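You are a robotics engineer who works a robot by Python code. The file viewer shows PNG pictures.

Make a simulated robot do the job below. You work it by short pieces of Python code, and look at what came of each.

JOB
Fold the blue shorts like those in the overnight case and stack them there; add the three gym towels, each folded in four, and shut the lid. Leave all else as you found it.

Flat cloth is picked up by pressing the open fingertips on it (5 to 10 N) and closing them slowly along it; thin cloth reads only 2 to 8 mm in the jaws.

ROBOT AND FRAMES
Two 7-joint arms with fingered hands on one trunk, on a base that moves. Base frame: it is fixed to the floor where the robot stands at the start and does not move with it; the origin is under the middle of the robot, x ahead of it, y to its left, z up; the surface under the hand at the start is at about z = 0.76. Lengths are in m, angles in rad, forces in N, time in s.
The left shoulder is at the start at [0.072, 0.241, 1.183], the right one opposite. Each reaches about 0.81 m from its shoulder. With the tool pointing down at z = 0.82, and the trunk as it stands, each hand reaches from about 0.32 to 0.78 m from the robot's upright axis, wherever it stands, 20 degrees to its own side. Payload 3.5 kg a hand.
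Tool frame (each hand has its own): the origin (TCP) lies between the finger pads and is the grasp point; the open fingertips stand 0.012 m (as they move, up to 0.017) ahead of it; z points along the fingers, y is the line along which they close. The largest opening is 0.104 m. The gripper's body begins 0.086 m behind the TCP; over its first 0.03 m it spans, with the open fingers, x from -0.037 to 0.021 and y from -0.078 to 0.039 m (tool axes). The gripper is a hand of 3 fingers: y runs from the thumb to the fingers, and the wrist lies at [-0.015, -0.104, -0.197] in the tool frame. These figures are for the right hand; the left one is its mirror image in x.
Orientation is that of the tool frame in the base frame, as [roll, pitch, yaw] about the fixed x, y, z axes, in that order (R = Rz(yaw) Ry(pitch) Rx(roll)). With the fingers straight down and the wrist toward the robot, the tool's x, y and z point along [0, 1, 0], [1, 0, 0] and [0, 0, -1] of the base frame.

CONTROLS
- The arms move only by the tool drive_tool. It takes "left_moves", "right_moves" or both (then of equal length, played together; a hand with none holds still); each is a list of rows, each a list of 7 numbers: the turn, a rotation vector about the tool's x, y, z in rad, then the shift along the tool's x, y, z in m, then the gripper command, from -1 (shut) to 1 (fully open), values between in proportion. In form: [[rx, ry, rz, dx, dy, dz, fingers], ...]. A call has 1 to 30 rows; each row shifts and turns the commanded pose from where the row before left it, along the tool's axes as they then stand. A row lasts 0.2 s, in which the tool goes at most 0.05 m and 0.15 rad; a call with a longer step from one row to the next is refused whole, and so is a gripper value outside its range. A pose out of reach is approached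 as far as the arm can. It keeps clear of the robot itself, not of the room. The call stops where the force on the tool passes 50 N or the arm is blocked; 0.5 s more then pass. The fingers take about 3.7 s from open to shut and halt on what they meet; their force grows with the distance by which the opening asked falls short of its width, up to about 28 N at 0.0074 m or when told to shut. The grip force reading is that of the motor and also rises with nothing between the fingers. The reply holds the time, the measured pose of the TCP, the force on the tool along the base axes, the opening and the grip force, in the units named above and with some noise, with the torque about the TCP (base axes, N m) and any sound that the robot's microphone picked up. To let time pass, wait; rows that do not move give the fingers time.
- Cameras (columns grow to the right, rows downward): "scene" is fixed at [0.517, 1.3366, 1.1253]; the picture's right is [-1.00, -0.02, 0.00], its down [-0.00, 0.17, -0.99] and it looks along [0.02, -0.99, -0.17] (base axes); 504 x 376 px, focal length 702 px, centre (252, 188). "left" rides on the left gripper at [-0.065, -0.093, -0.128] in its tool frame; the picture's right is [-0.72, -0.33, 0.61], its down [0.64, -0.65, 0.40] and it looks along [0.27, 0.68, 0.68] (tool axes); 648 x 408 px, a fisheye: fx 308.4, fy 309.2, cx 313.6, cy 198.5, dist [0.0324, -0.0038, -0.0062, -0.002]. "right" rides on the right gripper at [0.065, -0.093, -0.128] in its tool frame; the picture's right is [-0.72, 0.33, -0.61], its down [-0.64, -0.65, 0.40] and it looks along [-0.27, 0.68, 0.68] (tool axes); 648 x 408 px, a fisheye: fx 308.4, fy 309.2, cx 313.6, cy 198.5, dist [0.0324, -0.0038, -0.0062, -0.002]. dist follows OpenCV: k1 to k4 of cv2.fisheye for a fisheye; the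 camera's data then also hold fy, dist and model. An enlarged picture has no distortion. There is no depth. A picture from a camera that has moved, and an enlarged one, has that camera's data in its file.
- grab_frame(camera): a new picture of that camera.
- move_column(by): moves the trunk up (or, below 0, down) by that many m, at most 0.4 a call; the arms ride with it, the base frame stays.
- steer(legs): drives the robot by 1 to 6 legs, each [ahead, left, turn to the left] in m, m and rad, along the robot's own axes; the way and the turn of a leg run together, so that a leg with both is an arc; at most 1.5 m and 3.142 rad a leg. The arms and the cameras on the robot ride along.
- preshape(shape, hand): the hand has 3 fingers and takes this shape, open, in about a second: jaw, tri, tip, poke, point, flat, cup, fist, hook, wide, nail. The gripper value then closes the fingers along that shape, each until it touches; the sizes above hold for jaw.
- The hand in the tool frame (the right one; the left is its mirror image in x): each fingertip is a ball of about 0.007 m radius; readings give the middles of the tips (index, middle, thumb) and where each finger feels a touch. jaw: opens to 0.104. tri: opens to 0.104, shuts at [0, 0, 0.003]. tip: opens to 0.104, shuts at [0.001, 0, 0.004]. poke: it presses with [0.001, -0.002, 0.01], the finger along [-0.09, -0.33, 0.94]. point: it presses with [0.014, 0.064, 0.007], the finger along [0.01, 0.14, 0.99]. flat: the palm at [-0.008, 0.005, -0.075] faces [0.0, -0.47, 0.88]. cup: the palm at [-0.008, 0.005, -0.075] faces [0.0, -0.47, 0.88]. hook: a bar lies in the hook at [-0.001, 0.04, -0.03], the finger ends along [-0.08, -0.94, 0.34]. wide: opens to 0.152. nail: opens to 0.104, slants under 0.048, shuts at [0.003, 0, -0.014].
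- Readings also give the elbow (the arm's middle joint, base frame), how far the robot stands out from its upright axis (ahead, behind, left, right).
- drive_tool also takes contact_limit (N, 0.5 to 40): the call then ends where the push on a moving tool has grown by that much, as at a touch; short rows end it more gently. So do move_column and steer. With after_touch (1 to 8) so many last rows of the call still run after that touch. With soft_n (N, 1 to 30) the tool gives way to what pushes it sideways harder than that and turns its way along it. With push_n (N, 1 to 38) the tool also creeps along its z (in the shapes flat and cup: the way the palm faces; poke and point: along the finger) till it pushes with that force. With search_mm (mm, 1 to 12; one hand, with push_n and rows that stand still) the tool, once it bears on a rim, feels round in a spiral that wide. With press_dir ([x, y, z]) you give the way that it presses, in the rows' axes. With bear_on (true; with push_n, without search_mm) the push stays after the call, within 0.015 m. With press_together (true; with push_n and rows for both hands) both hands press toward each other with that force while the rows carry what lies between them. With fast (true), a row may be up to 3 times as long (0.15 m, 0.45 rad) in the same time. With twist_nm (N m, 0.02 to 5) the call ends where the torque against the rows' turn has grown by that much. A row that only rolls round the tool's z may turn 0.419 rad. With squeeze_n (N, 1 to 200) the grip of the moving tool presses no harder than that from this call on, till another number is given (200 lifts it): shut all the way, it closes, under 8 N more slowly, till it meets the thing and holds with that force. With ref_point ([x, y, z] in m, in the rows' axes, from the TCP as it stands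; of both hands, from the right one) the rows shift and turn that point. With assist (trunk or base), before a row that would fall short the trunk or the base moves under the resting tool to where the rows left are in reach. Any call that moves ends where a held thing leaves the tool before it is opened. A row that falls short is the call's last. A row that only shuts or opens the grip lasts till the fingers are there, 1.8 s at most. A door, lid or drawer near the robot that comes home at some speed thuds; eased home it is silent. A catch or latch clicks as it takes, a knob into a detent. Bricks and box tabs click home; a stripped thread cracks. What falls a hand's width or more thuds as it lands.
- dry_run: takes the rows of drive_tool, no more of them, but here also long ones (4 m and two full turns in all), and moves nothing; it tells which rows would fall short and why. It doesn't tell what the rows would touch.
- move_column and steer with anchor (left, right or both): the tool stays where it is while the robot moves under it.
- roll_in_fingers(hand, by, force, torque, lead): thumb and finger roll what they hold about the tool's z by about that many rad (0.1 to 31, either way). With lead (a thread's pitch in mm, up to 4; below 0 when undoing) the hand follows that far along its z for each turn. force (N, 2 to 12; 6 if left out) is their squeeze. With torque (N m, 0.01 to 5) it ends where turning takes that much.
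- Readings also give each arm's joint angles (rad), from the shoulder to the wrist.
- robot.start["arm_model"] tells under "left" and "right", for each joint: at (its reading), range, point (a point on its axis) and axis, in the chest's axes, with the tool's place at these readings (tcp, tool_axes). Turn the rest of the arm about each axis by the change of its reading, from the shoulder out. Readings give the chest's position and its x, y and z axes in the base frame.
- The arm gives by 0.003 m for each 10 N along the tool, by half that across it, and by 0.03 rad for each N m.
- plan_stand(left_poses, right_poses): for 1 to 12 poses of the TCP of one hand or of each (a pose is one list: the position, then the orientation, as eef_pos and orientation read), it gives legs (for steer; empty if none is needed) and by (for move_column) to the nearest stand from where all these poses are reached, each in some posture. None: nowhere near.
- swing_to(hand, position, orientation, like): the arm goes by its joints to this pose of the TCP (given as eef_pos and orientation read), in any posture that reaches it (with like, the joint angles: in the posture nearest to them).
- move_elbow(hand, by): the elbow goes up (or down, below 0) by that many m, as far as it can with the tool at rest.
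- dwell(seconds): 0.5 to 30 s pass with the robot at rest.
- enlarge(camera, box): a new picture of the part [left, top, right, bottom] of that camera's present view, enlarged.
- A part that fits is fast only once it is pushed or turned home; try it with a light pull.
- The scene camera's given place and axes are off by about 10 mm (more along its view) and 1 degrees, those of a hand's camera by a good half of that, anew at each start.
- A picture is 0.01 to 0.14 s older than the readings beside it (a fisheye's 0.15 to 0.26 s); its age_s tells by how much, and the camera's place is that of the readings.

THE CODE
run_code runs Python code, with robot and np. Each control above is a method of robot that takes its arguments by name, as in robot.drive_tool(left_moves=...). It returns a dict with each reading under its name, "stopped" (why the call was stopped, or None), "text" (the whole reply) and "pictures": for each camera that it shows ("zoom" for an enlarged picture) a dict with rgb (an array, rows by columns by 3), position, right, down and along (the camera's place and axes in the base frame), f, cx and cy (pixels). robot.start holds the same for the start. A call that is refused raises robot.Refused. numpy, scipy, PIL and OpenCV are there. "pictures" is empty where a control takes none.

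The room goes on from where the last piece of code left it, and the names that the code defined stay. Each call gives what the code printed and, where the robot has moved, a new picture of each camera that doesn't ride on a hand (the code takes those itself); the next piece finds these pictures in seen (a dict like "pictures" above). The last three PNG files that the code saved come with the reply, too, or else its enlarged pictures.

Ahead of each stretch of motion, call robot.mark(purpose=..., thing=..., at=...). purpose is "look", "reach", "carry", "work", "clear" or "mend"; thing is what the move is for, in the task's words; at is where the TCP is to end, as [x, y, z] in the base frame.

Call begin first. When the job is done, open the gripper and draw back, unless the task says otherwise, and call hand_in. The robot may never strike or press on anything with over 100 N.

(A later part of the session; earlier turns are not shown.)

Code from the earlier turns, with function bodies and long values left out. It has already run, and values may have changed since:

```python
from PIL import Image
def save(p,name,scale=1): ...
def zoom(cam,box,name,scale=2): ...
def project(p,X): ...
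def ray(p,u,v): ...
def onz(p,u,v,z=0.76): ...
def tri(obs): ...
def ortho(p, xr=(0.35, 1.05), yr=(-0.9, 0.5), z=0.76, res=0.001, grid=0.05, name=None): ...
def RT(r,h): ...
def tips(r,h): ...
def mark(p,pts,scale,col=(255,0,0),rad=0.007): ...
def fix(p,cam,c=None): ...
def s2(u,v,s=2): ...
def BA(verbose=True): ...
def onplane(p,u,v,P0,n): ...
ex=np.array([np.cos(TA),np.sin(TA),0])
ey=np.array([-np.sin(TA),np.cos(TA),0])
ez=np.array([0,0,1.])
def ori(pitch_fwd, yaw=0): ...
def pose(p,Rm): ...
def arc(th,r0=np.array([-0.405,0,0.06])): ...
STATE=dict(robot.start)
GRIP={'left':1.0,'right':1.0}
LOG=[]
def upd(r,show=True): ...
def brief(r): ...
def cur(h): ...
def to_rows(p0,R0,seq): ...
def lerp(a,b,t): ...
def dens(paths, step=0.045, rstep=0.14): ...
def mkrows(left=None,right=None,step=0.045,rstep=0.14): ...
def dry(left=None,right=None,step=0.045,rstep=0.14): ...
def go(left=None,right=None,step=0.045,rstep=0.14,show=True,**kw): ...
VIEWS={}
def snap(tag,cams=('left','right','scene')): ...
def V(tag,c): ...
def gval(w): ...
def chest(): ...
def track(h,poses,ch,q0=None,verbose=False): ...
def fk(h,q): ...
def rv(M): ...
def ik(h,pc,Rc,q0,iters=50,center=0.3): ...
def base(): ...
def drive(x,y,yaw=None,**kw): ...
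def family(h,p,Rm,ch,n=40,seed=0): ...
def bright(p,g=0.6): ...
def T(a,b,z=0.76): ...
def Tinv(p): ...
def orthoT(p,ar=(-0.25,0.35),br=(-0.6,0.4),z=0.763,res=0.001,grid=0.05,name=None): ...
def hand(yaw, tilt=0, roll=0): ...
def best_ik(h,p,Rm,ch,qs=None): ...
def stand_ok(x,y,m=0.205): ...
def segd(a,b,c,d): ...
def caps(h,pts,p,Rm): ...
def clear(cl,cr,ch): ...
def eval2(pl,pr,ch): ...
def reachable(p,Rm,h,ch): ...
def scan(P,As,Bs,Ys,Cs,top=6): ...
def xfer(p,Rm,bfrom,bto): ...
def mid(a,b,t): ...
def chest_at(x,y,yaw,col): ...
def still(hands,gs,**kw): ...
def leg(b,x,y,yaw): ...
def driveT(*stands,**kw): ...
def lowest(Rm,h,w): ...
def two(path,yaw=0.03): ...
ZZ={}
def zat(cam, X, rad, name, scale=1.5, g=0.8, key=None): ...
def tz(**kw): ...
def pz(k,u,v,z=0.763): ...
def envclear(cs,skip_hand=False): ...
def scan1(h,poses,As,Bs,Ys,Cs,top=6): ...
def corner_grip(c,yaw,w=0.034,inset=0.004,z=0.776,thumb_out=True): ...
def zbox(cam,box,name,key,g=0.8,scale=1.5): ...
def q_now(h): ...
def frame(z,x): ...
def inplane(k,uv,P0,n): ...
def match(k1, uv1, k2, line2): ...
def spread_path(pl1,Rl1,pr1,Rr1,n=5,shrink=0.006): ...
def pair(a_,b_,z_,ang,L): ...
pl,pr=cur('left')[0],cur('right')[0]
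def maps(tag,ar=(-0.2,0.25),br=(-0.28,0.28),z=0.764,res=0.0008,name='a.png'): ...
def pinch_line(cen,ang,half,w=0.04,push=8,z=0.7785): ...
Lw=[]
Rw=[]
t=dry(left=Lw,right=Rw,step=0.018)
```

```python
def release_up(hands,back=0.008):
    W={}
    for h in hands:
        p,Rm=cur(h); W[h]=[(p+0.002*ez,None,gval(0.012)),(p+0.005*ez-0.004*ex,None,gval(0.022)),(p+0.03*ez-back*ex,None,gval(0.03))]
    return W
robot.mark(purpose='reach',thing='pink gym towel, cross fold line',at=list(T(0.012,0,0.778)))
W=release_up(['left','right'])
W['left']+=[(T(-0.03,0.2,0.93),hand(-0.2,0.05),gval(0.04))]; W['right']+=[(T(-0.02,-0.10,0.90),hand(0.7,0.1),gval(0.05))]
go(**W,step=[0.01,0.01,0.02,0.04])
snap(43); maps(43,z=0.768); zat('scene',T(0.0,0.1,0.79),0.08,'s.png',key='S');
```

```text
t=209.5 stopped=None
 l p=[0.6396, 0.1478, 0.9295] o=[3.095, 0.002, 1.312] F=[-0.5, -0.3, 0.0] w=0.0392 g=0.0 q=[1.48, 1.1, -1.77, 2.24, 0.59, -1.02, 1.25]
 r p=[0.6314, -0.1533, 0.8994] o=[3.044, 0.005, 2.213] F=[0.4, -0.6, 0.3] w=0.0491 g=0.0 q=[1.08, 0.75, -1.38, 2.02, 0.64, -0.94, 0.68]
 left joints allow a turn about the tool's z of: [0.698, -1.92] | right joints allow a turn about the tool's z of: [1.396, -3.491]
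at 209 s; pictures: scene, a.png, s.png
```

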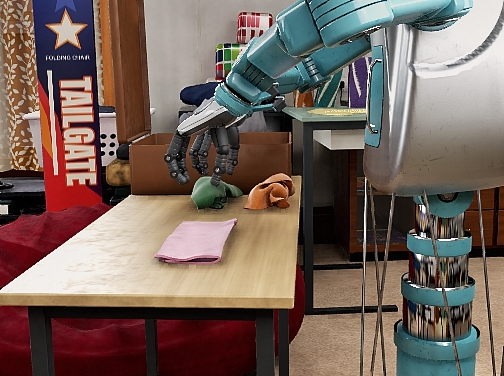

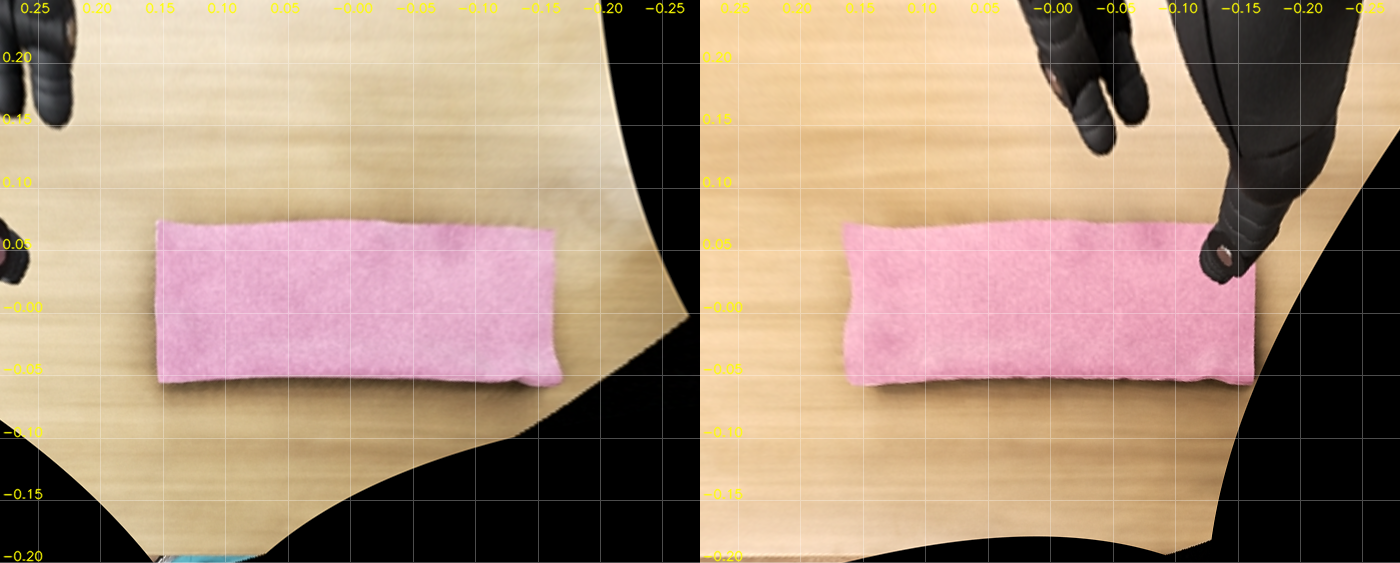

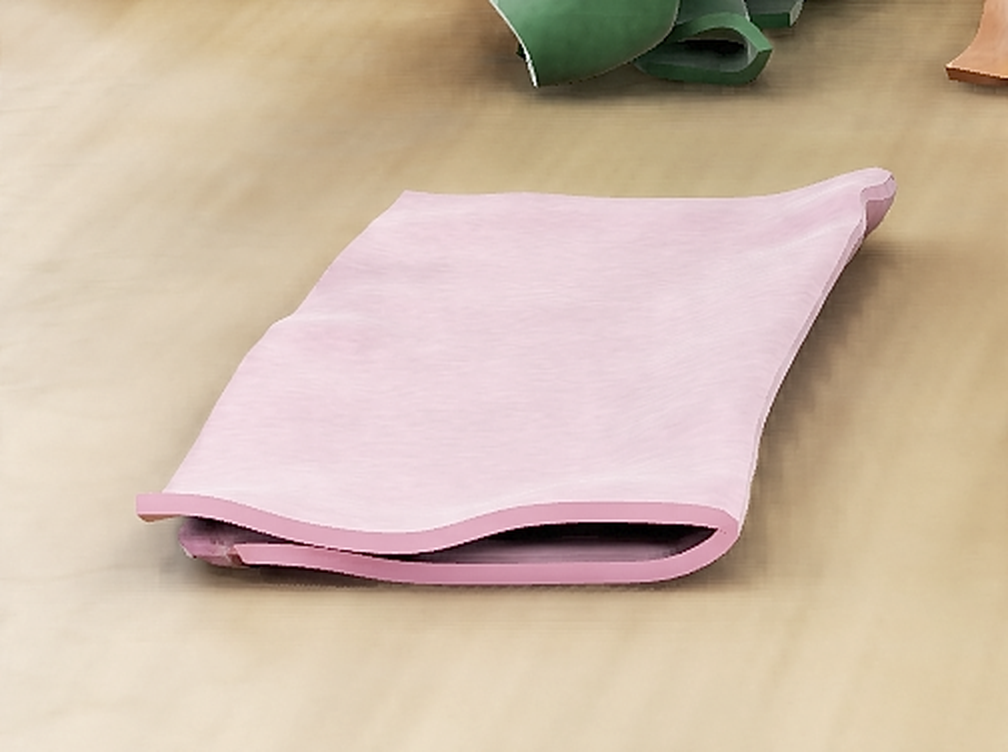

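```python
def pinch_one(h,cen,yaw,w=0.055,push=9,z=0.783,other=None):
    G=T(cen[0],cen[1],z); Rg=hand(yaw); g=gval(w)
    go(**{h:[(G+0.045*ez,Rg,g),(G+0.018*ez,),(G,)]},step=[0.04,0.027,0.01],show=False)
    for l in LOG[-1].split('\n'):
        if 'leant' in l: print(l)
    n=int(np.ceil(w/0.005))
    still([h],[g]*4,push_n=push)
    return still([h],list(np.linspace(g,-1,n+1)[1:])+[-1],push_n=push)
G=T(0.009,-0.003,0.776)
t=dry(right=[(G+0.05*ez,hand(np.pi/2)),(G,),(T(-0.03,-0.08,1.1),)])
if t.startswith('every'):
    robot.mark(purpose='work',thing='pink gym towel, second fold',at=list(G))
    pinch_one('right',(0.009,-0.003),np.pi/2)
    go(right=[(G+0.025*ez,),(T(0.009,-0.003,0.97),)],step=[0.013,0.03])
    snap(44); save(VIEWS[44,'left'],'l.png',2); save(VIEWS[44,'right'],'r.png',2); zat('scene',T(0.0,0.0,0.89),0.11,'s.png',key='S')
```

```text
17 rows: every row is in reach
right fingertips at the last pose, as now bent (base frame): [[0.618, -0.1, 1.096], [0.635, -0.101, 1.096], [0.62, -0.165, 1.097]]
t=212.8 stopped=None
 l p=[0.6391, 0.1475, 0.9294] o=[3.093, 0.002, 1.314] F=[-0.5, -0.5, -0.2] w=0.0392 g=0.0 q=[1.48, 1.1, -1.77, 2.23, 0.58, -1.02, 1.26]
 r p=[0.666, -0.0569, 0.7765] o=[3.136, -0.002, 3.084] F=[-0.5, -1.8, 7.3] w=0.0548 g=0.0 q=[1.11, 0.18, -1.49, 0.97, 1.7, -0.82, -1.04]
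 right joints allow a turn about the tool's z of: [0.349, -0.349]
t=217.9 stopped=None
 l p=[0.6393, 0.1476, 0.9292] o=[3.093, 0.002, 1.314] F=[-0.5, -0.3, 0.1] w=0.0392 g=0.1 q=[1.48, 1.1, -1.77, 2.23, 0.58, -1.02, 1.26]
 r p=[0.6678, -0.055, 0.7756] o=[3.133, 0.002, 3.08] F=[0.0, -0.5, 8.5] w=0.0112 g=28.0 q=[1.11, 0.17, -1.49, 0.96, 1.7, -0.82, -1.04]
 right joints allow a turn about the tool's z of: [0.349, -0.349]
t=220.6 stopped=None
 l p=[0.6396, 0.1476, 0.9291] o=[3.093, 0.002, 1.314] F=[-0.3, -0.4, 0.2] w=0.0392 g=0.1 q=[1.47, 1.1, -1.77, 2.23, 0.58, -1.01, 1.26]
 r p=[0.6645, -0.0593, 0.9654] o=[3.14, 0.0, 3.08] F=[0.6, -0.8, -0.2] w=0.0066 g=28.1 q=[1.44, 0.35, -1.45, 1.43, 1.69, -1.02, -0.61]
 right joints allow a turn about the tool's z of: [3.316, -1.047]
at 222 s; pictures: scene, l.png, r.png, s.png
```

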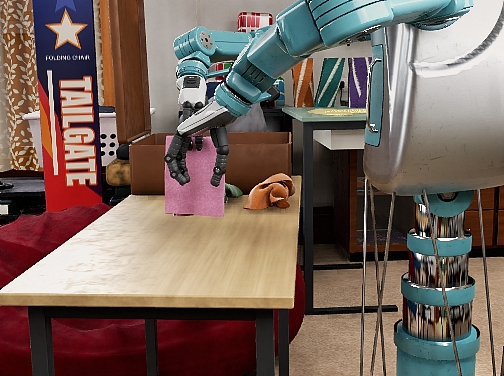

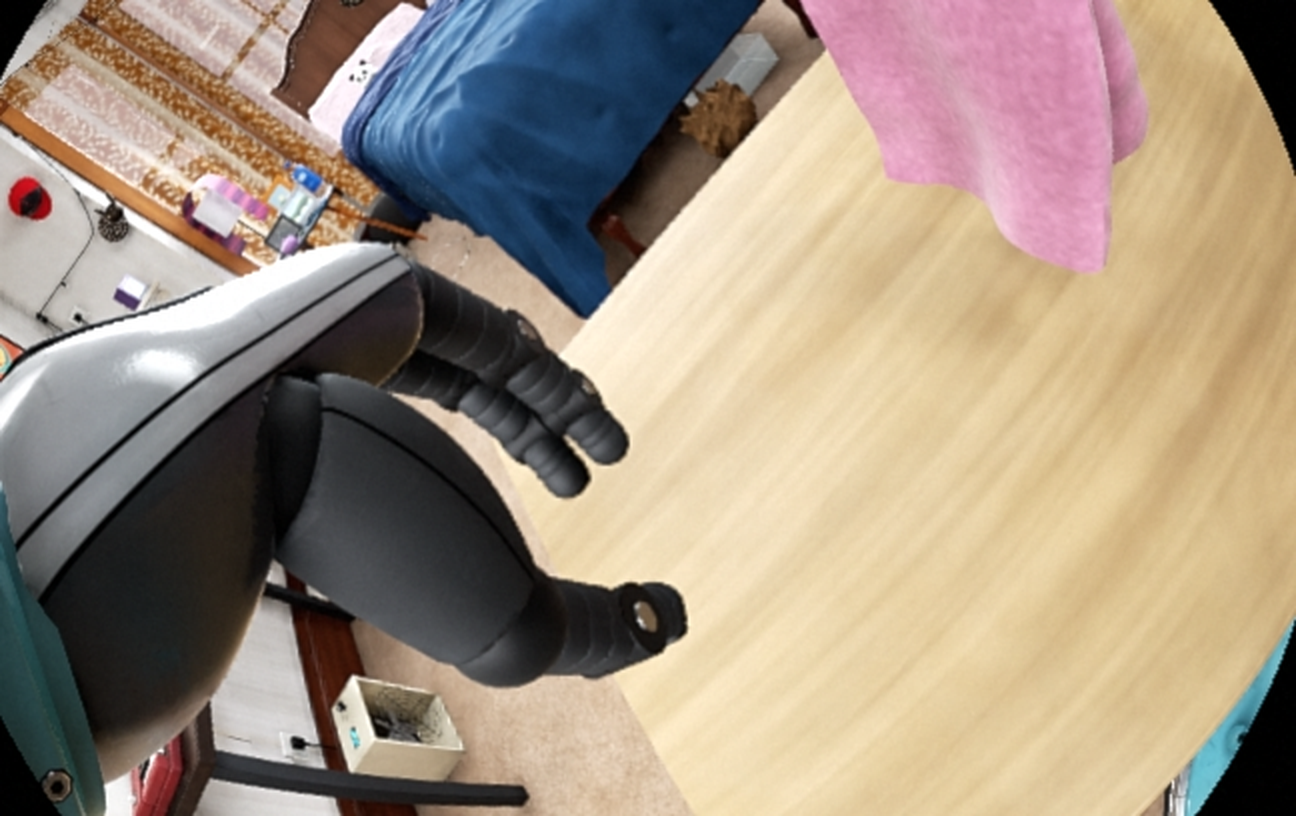

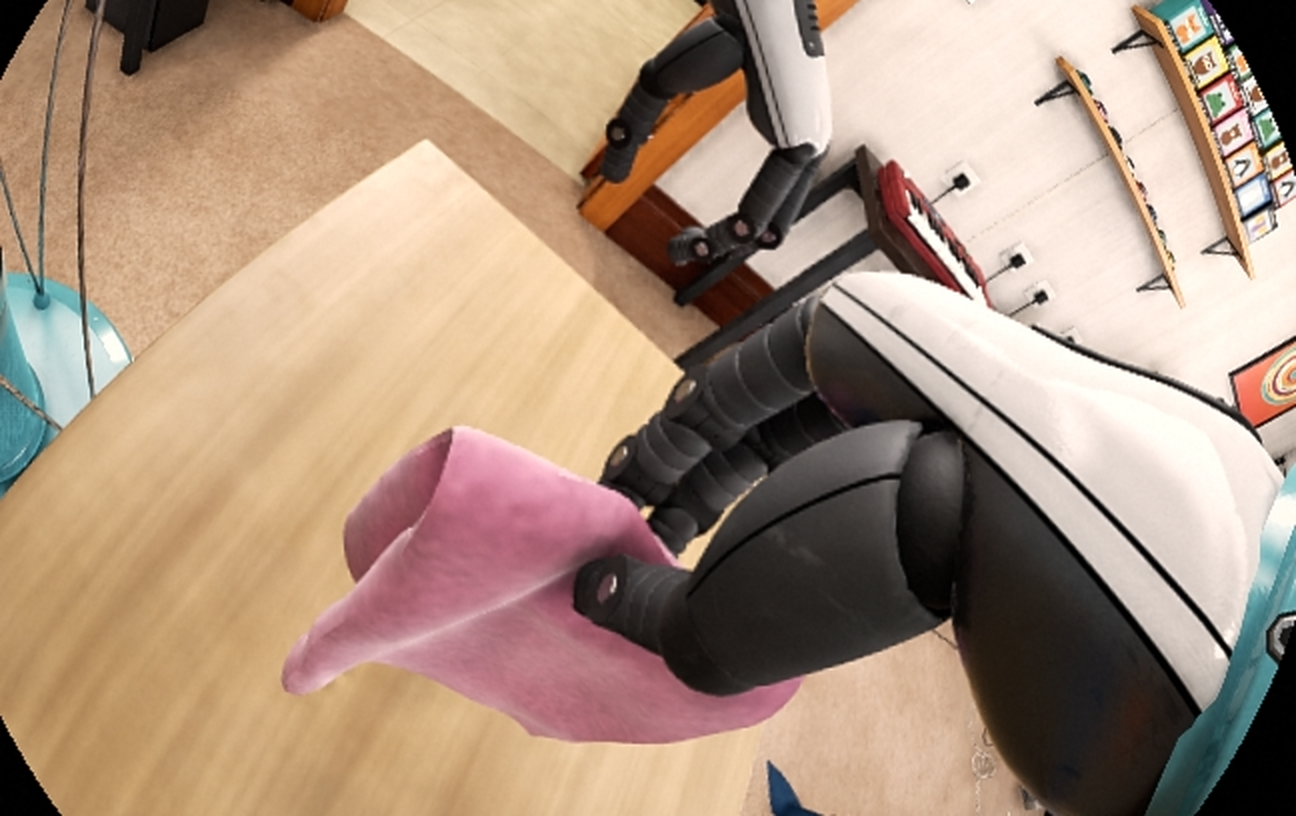

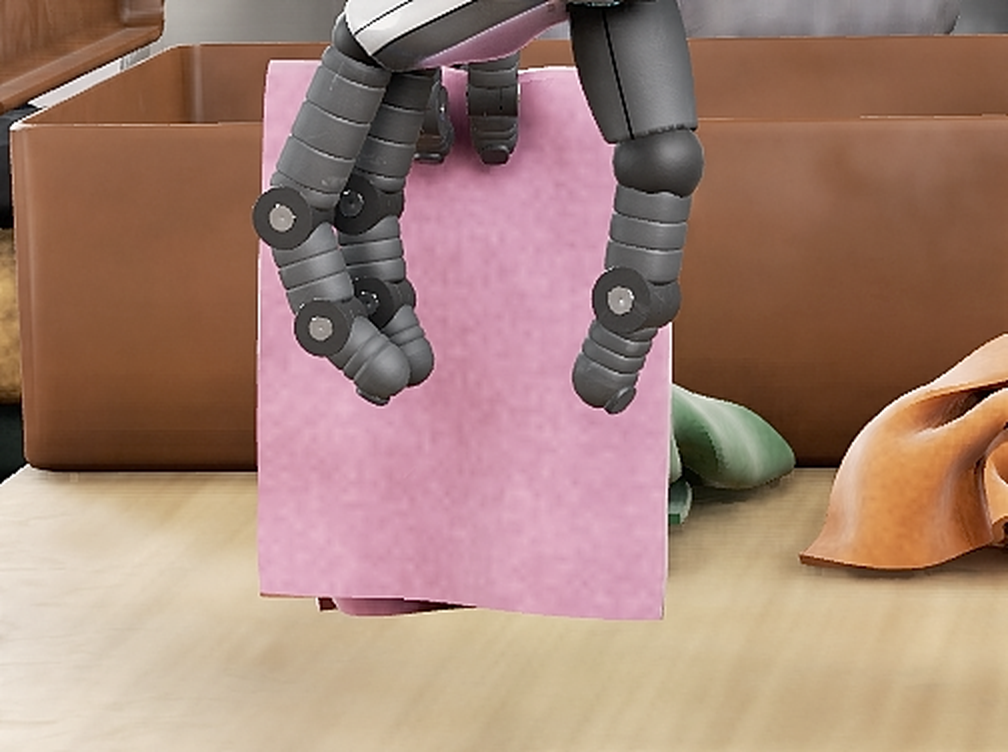

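```python
robot.mark(purpose='carry',thing='pink gym towel',at=list(T(-0.083,-0.72,0.80)))
Rw=[(T(-0.085,-0.125,1.075),hand(np.pi/2,0.1))]; Lw=[(T(-0.05,0.2,0.98),hand(-0.3,0.0))]
t=dry(right=Rw,left=Lw)
if t.startswith('every'):
    go(right=Rw,left=Lw,step=0.035); print(Tinv(STATE['right_elbow']))
    if STATE['right_elbow'][2]>1.0:
        driveT((-0.475,-0.50,0.0))
        snap(45); save(VIEWS[45,'left'],'l.png',2); save(VIEWS[45,'right'],'r.png',2); zat('scene',cur('right')[0]-0.06*ez,0.16,'s.png',key='S')
```

```text
5 rows: every row is in reach
left fingertips at the last pose, as now bent (base frame): [[0.642, 0.133, 0.976], [0.648, 0.149, 0.976], [0.593, 0.159, 0.977]]
right fingertips at the last pose, as now bent (base frame): [[0.558, -0.164, 1.073], [0.577, -0.164, 1.073], [0.565, -0.183, 1.072]]
t=223.2 stopped=None
 l p=[0.6189, 0.1478, 0.9804] o=[3.136, 0.004, 1.213] F=[0.1, -0.7, -0.4] w=0.0392 g=0.1 q=[1.61, 1.18, -1.72, 2.33, 0.85, -1.05, 1.06]
 r p=[0.5641, -0.1743, 1.0744] o=[3.044, 0.002, 3.079] F=[-0.1, -0.6, 0.2] w=0.0062 g=27.8 q=[1.52, 0.91, -1.28, 2.04, 1.9, -1.09, -0.5]
 left joints allow a turn about the tool's z of: [3.84, -1.92] | right joints allow a turn about the tool's z of: [2.967, -2.793]
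[-0.2168 -0.4823  1.208 ]
t=226.3 stopped=None
 l p=[0.5939, -0.3256, 0.9802] o=[3.138, 0.004, 1.218] F=[-0.3, -0.4, 0.1] w=0.0392 g=0.0 q=[1.61, 1.17, -1.72, 2.33, 0.85, -1.05, 1.06]
 r p=[0.5404, -0.6479, 1.0743] o=[3.037, -0.002, 3.084] F=[0.3, -1.0, -0.2] w=0.0062 g=28.3 q=[1.52, 0.91, -1.28, 2.04, 1.9, -1.09, -0.51]
 base T [-0.4791 -0.4931] 0.006341194567807205 hands T [-0.0469 -0.2745  0.9802] [-0.0812 -0.5994  1.0743]
at 228 s; pictures: scene, l.png, r.png, s.png
```

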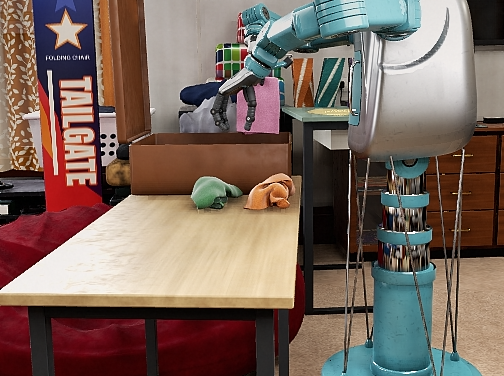

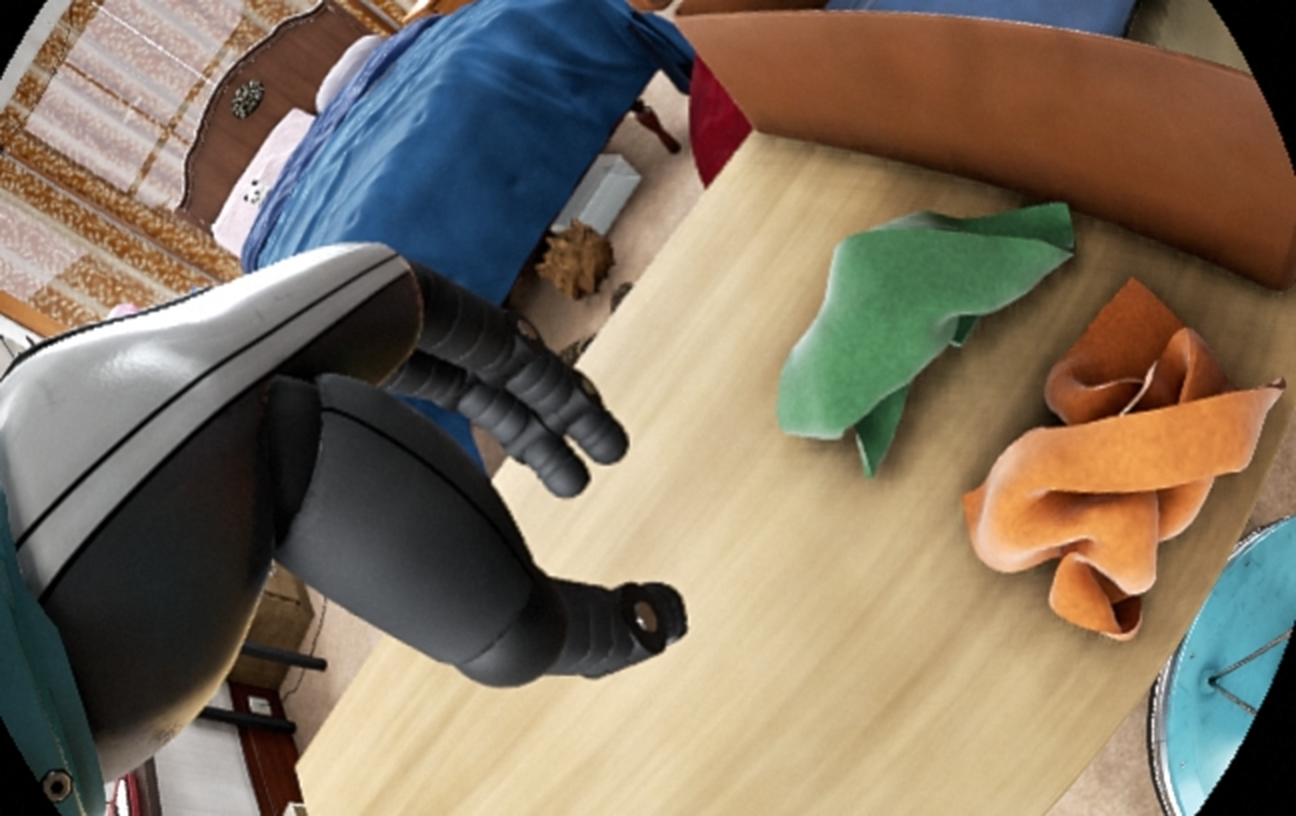

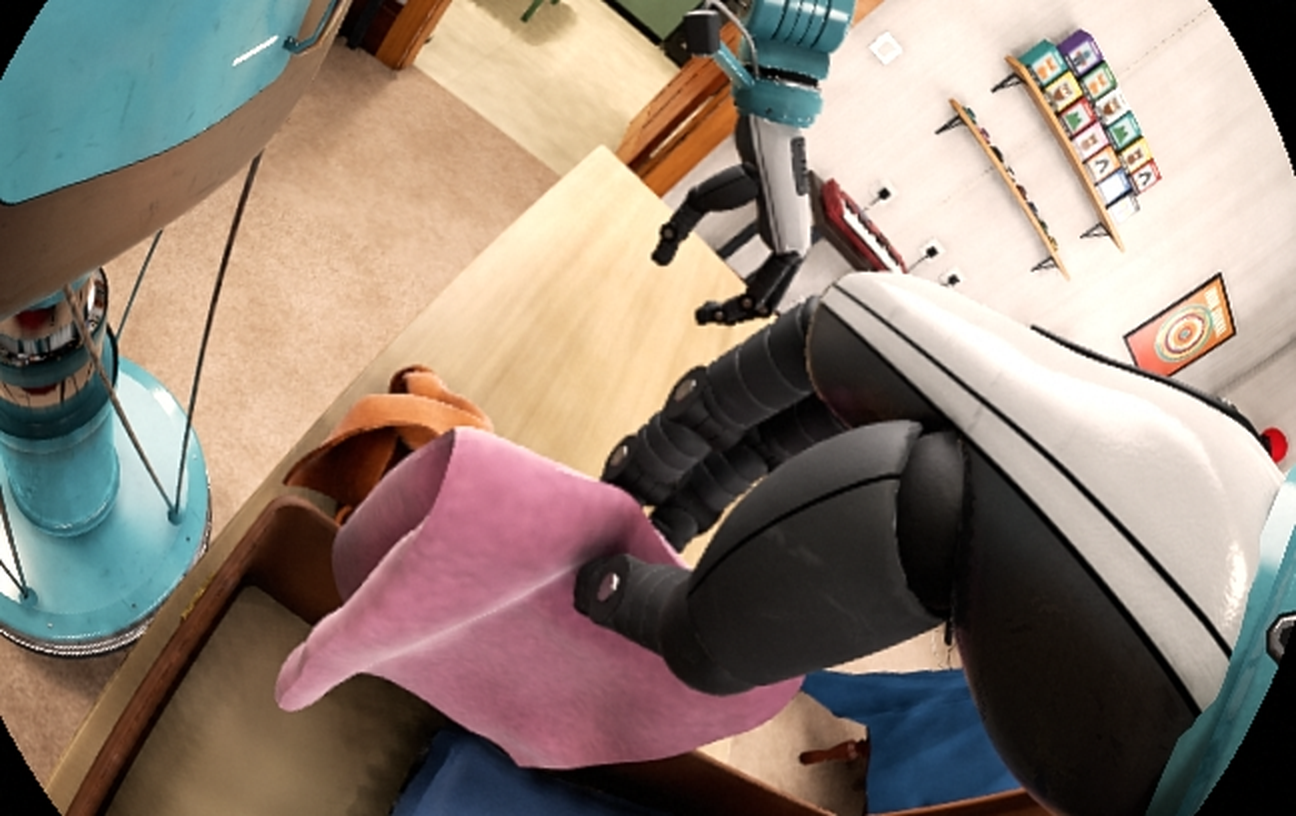

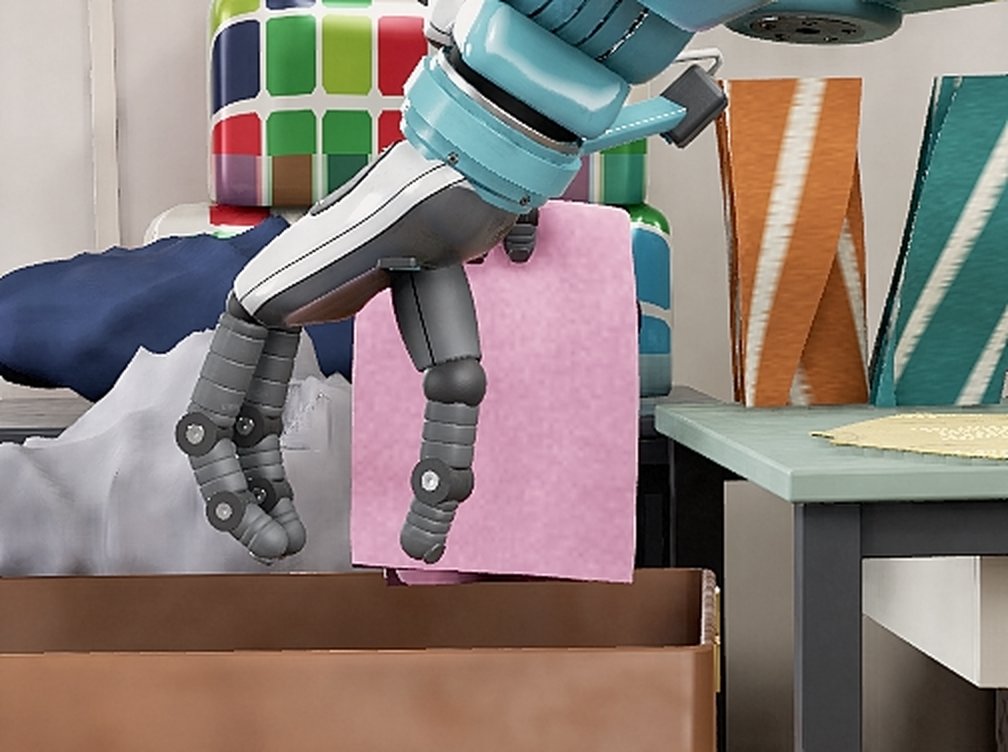

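```python
Rv=V(45,'right'); S=ZZ['S']
for nm,uv in(('front bottom',(632,583)),('back bottom',(352,565)),('front top',(628,208))): print(nm,Tinv(onplane(S,*s2(*uv),T(0,-0.585),ey)))
for nm,uv in(('thumb half front',(288,706)),('thumb half mid',(365,672)),('thumb half back',(520,765)),('finger half front',(340,590))): print(nm,Tinv(onz(Rv,*s2(*uv),0.925)))
print('floor corner',Tinv(onz(Rv,*s2(247,587),0.777)),'rim',Tinv(onz(Rv,*s2(280,503),0.899)),Tinv(onz(Rv,*s2(95,800),0.899)),'shorts',Tinv(onz(Rv,*s2(437,733),0.81)),Tinv(onz(Rv,*s2(395,810),0.81)))
def handpts(h,p,Rm):
    s=1 if h=='right' else -1
    return [(p+Rm@(np.array(v)*[s,1,1]),r) for v,r in(([0.068,-0.10,-0.137],0.02),([0.03,-0.09,-0.135],0.012),([-0.01,-0.07,-0.145],0.045),([-0.015,-0.104,-0.197],0.045),([-0.005,-0.04,-0.115],0.032),([0,-0.035,-0.08],0.018),([0,-0.03,-0.05],0.012),([-0.003,0.02,-0.09],0.022),([-0.003,0.03,-0.04],0.018))]
WALLS=[(-0.172,-0.157,-0.905,-0.55,0.76,0.90),(-0.172,0.28,-0.563,-0.55,0.76,0.9),(-0.172,0.28,-0.905,-0.89,0.76,0.9),(0.268,0.34,-0.905,-0.55,0.76,1.37),(-0.197,0.29,-0.9,0.32,0.0,0.76)]
def handclear(h,p,Rm):
    d=[]
    for X,r in handpts(h,p,Rm):
        q=Tinv(X); d.append(min(np.linalg.norm(np.maximum(0,np.maximum(np.array(bx[0::2])-q,q-np.array(bx[1::2]))))-r for bx in WALLS))
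    return round(min(d),3),int(np.argmin(d))
for tl in(0.1,0.2,0.3):
    print(tl,[handclear('right',T(-0.083,-0.725,0.803),hand(np.pi/2,tl,rl)) for rl in(0,0.1,0.2,0.3)])
```

```text
front bottom [-0.1343 -0.585   0.9287]
back bottom [-0.0157 -0.585   0.9375]
front top [-0.1343 -0.585   1.0852]
thumb half front [-0.1136 -0.65    0.925 ]
thumb half mid [-0.093  -0.6186  0.925 ]
thumb half back [-0.0079 -0.6189  0.925 ]
finger half front [-0.1208 -0.594   0.925 ]
floor corner [-0.1578 -0.578   0.777 ] rim [-0.1664 -0.5678  0.899 ] [-0.1591 -0.7324  0.899 ] shorts [-0.0105 -0.5958  0.81  ] [-0.0138 -0.653   0.81  ]
0.1 [(np.float64(0.01), 0), (np.float64(0.021), 0), (np.float64(0.033), 0), (np.float64(0.042), 3)]
0.2 [(np.float64(-0.002), 0), (np.float64(0.011), 0), (np.float64(0.024), 0), (np.float64(0.023), 3)]
0.3 [(np.float64(-0.013), 0), (np.float64(0.002), 0), (np.float64(0.01), 0), (np.float64(0.004), 3)]
at 228 s; pictures: none, as the robot has not moved
```

```python
WALLS=[(-0.172,-0.155,-0.91,-0.56,0.76,0.90),(-0.172,0.28,-0.573,-0.56,0.76,0.9),(-0.172,0.28,-0.91,-0.897,0.76,0.9),(0.268,0.34,-0.91,-0.56,0.76,1.37),(-0.197,0.29,-0.9,0.32,0.0,0.76)]
aT=-0.089
Rw=[(T(aT,b_,z_),hand(np.pi/2,tl,rl)) for b_,z_,tl,rl in((-0.622,1.03,0.3,0),(-0.612,0.97,0.45,0),(-0.60,0.928,0.5,0),(-0.655,0.906,0.45,0),(-0.72,0.86,0.25,0.08),(-0.765,0.806,0.1,0.16))]
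print([handclear('right',*w) for w in Rw])
stp=[0.03,0.03,0.02,0.018,0.018,0.015]
t=dry(right=Rw,step=stp)
if t.startswith('every'):
    go(right=Rw,step=stp)
    snap(46); save(bright(VIEWS[46,'right'],0.7),'r.png',2); print(Tinv(STATE['right_elbow']))
```

```text
[(np.float64(0.162), 8), (np.float64(0.105), 8), (np.float64(0.062), 8), (np.float64(0.064), 6), (np.float64(0.053), 0), (np.float64(0.018), 2)]
22 rows: every row is in reach
right fingertips at the last pose, as now bent (base frame): [[0.516, -0.802, 0.805], [0.535, -0.801, 0.802], [0.523, -0.82, 0.804]]
t=233.9 stopped=None
 l p=[0.594, -0.3256, 0.98] o=[3.138, 0.004, 1.218] F=[0.1, 0.3, -0.1] w=0.0392 g=0.1 q=[1.61, 1.17, -1.72, 2.33, 0.85, -1.05, 1.06]
 r p=[0.523, -0.8131, 0.806] o=[3.043, -0.16, 3.093] F=[0.6, 0.0, 0.6] w=0.0055 g=28.1 q=[0.92, 1.01, -1.3, 1.45, 2.06, -1.08, -1.44]
 right joints allow a turn about the tool's z of: [0.698, -2.094]
[-0.2776 -0.9768  1.111 ]
at 234 s; pictures: scene, r.png
```

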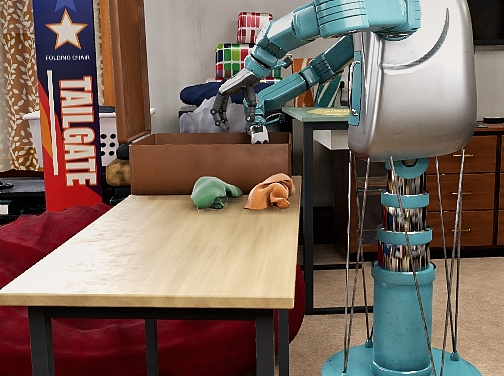

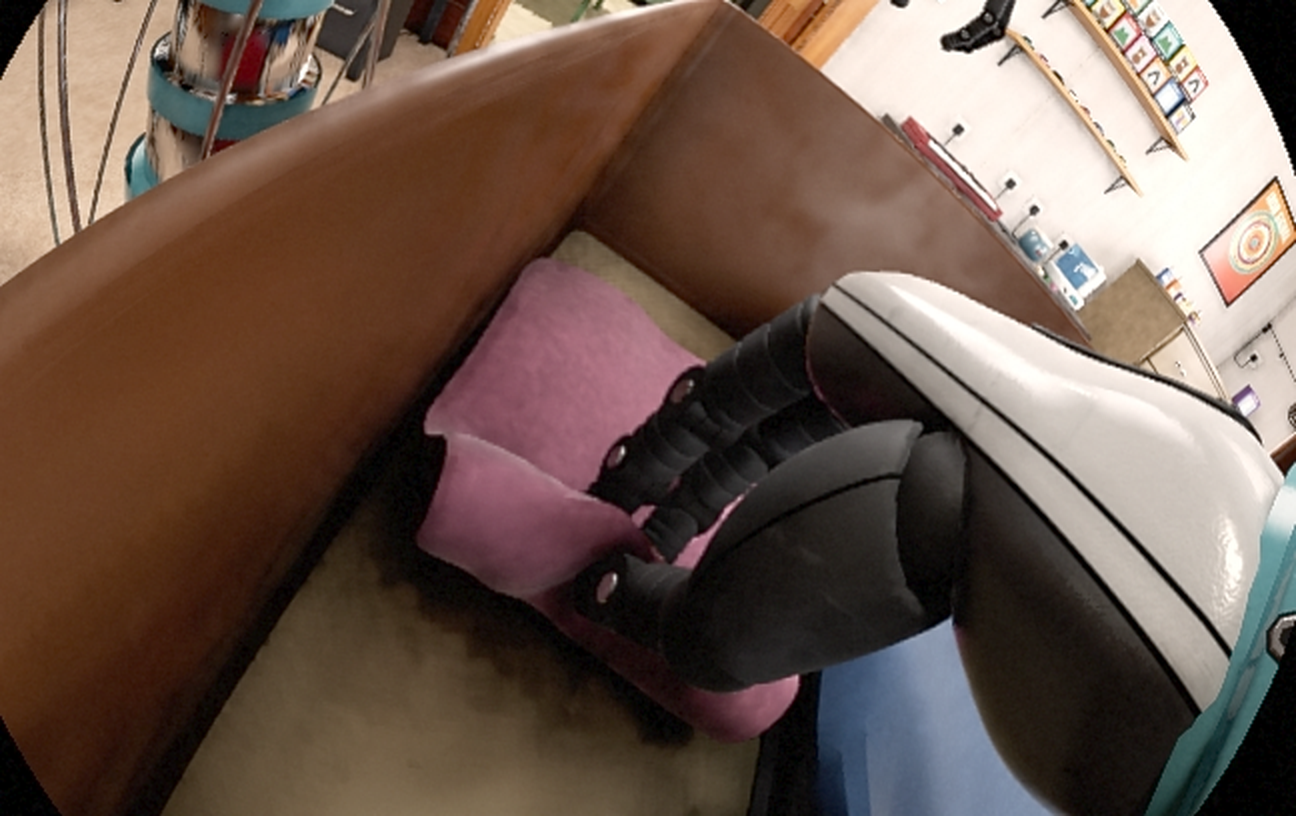

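```python
import inspect
print(Tinv(cur('right')[0]), GRIP, base())
```

```text
[-0.0888 -0.7653  0.806 ] {'left': -0.23076923076923073, 'right': -1.0} [ 0.1495 -0.5185 -0.053 ]
at 234 s; pictures: none, as the robot has not moved
```

```python
p,Rm=cur('right')
robot.mark(purpose='clear',thing='pink gym towel',at=list(T(-0.089,-0.74,0.98)))
print(handclear('right',p,Rm), handclear('right',p+0.006*ez-0.004*ey,Rm))
W=[(p+0.002*ez-0.001*ey,None,gval(0.012)),(p+0.005*ez-0.003*ey,None,gval(0.024)),(p+0.012*ez-0.005*ey,None,gval(0.032)),(p+0.035*ez-0.005*ey,None,gval(0.034))]
r=go(right=W,step=[0.01,0.01,0.01,0.012])
snap(47)
zat('right',T(-0.089,-0.72,0.79),0.15,'a.png',key='r47')
```

```text
(np.float64(0.018), 2) (np.float64(0.019), 2)
t=235.3 stopped=None
 l p=[0.5938, -0.3256, 0.9802] o=[3.136, 0.004, 1.218] F=[0.1, 0.2, 0.1] w=0.0392 g=0.0 q=[1.61, 1.18, -1.72, 2.33, 0.85, -1.05, 1.06]
 r p=[0.5221, -0.8182, 0.8416] o=[3.046, -0.158, 3.092] F=[0.9, -0.6, -0.2] w=0.0330 g=0.0 q=[0.99, 1.08, -1.32, 1.55, 2.08, -1.1, -1.38]
 right joints allow a turn about the tool's z of: [0.873, -2.094]
at 235 s; pictures: scene, a.png
```

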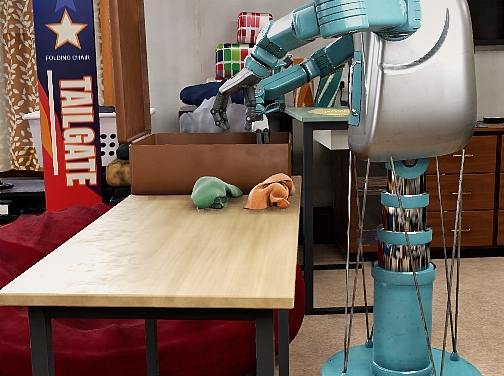

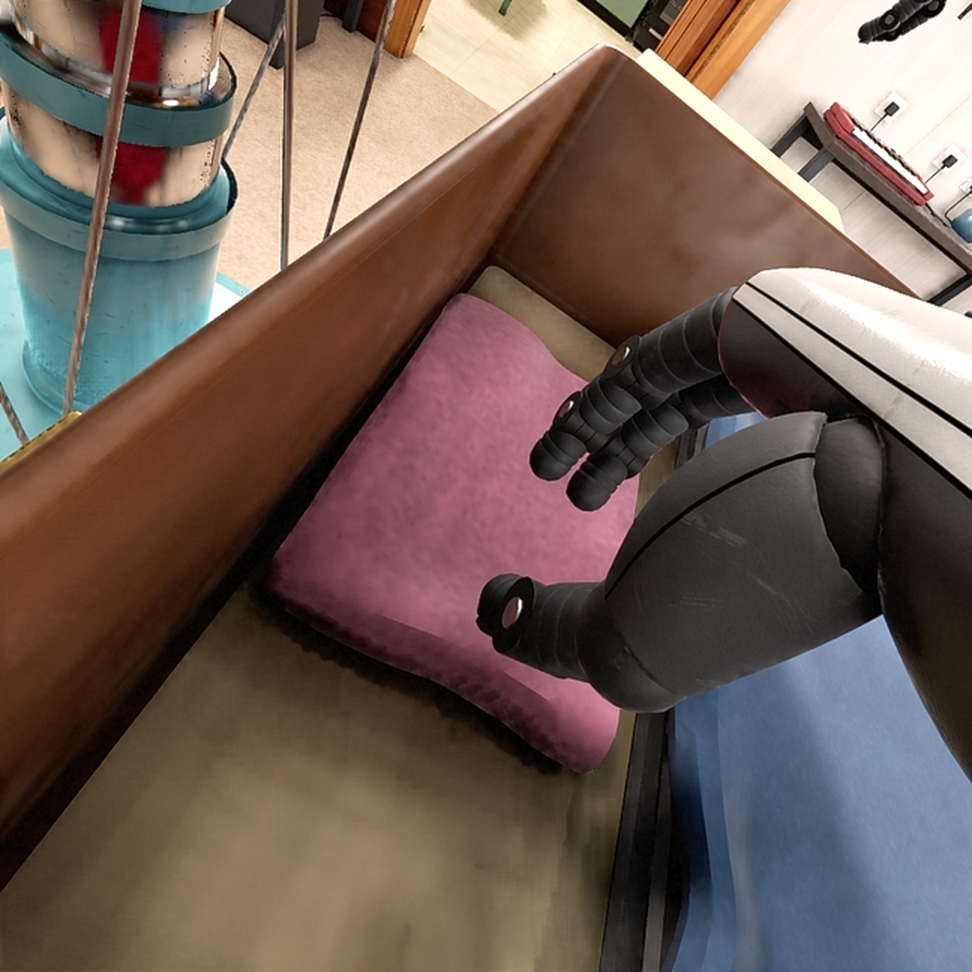

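```python
zat('left',T(0.0,-0.43,0.78),0.19,'a.png',key='l47')
zat('scene',T(-0.02,-0.44,0.79),0.13,'b.png',key='s47')
Image.fromarray(orthoT(V(47,'right'),ar=(-0.2,0.1),br=(-0.92,-0.55),z=0.80,res=0.0006)).save('c.png')
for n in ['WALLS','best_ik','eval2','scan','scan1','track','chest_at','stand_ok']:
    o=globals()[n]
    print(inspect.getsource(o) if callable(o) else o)
```

```text
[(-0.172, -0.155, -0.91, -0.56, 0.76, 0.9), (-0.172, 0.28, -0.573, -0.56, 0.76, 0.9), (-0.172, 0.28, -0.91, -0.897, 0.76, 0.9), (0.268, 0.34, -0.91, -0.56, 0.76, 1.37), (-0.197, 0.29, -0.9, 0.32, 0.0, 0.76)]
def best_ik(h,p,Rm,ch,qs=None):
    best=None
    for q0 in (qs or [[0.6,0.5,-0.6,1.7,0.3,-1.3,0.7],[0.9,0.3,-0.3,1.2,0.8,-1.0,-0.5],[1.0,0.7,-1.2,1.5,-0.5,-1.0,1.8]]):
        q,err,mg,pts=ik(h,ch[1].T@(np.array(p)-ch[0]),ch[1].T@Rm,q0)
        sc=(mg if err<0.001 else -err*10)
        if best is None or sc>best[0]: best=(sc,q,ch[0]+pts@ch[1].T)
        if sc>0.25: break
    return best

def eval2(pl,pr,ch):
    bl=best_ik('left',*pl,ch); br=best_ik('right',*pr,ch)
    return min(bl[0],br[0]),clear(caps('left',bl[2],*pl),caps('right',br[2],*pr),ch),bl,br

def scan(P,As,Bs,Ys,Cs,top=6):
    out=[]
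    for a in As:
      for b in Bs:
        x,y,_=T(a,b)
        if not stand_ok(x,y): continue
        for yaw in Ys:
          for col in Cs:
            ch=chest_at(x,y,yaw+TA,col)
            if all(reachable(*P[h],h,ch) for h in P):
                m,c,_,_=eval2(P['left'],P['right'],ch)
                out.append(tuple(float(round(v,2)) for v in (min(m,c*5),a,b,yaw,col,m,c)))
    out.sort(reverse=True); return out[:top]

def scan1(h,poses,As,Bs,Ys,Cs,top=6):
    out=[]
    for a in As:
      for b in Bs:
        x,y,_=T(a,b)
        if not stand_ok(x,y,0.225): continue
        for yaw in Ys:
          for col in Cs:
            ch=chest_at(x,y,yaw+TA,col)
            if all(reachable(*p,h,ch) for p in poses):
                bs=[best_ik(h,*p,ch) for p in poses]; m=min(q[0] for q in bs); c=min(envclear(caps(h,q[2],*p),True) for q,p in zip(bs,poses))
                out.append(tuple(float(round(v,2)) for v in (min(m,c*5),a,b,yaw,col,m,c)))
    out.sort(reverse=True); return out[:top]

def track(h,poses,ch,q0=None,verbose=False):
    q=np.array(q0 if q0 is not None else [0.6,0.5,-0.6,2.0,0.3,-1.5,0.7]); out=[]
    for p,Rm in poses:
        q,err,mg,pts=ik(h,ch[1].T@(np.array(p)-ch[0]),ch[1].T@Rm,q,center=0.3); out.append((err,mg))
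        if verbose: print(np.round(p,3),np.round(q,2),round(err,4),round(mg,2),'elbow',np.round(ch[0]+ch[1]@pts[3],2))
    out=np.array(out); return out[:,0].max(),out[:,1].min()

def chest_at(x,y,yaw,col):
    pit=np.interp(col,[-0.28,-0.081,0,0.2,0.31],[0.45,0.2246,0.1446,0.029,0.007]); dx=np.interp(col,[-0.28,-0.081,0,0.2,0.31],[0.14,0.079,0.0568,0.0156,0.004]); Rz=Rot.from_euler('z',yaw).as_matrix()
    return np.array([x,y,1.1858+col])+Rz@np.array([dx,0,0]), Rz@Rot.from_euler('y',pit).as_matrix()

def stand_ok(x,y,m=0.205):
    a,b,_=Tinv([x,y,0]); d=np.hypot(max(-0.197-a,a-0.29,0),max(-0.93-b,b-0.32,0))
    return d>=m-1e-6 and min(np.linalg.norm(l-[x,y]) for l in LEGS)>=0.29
at 235 s; pictures: a.png, b.png, c.png
```

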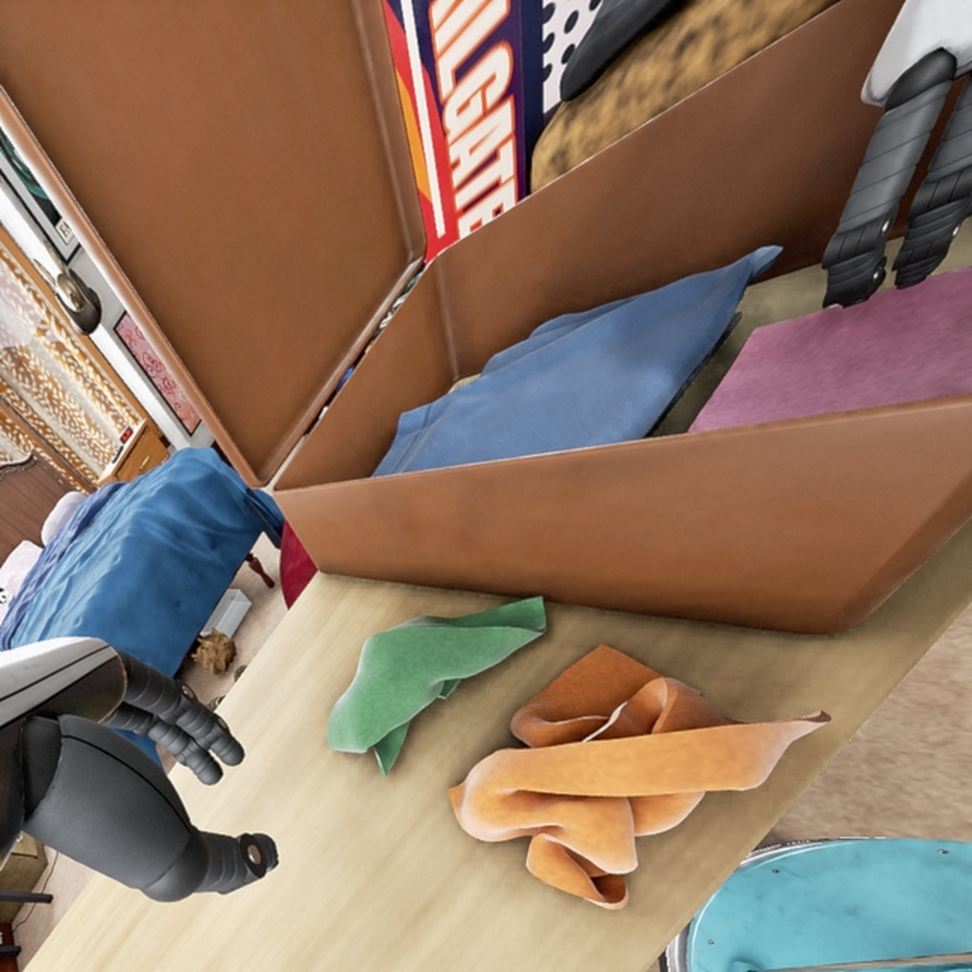

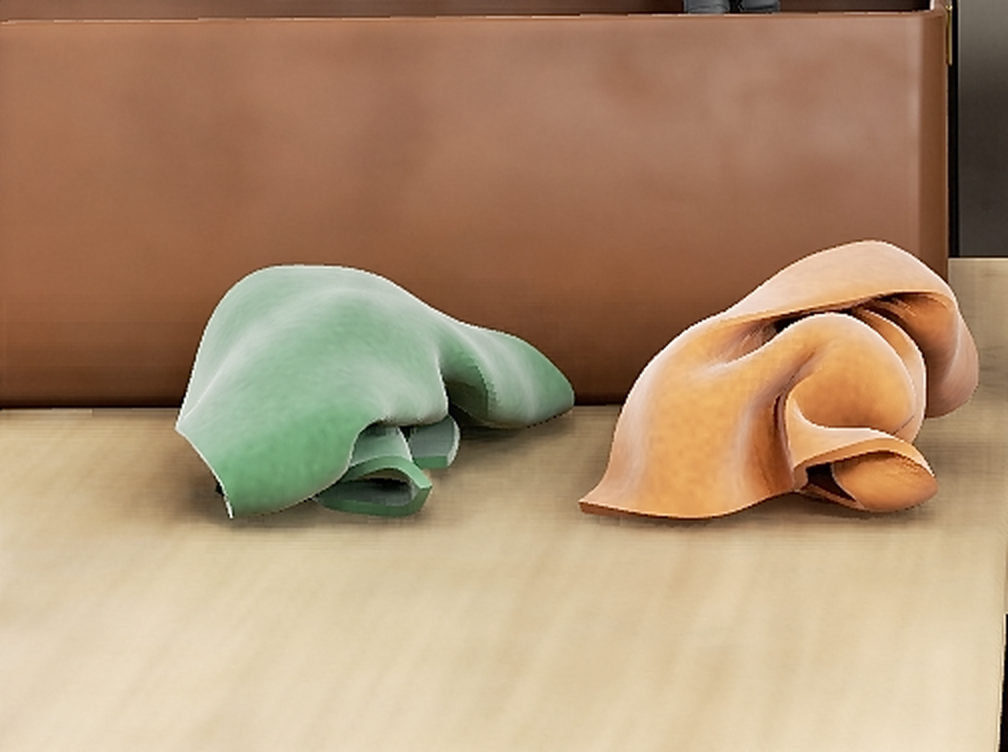

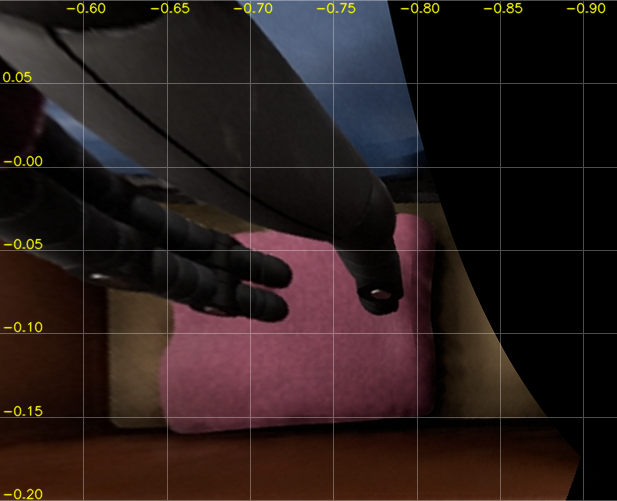

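```python
z=zat('left',T(-0.09,-0.47,0.775),0.085,'a.png',key='l47o')
Image.fromarray(orthoT(V(47,'left'),ar=(-0.2,0.12),br=(-0.6,-0.28),z=0.763,res=0.0004)).save('b.png')
for uv in [(604,645),(515,712),(690,695),(610,720)]: print(uv,pz('l47',*uv))
```

```text
(604, 645) [-0.0749 -0.5247  0.763 ]
(515, 712) [-0.055  -0.4472  0.763 ]
(690, 695) [-0.1326 -0.5013  0.763 ]
(610, 720) [-0.108  -0.4667  0.763 ]
at 235 s; pictures: a.png, b.png
```

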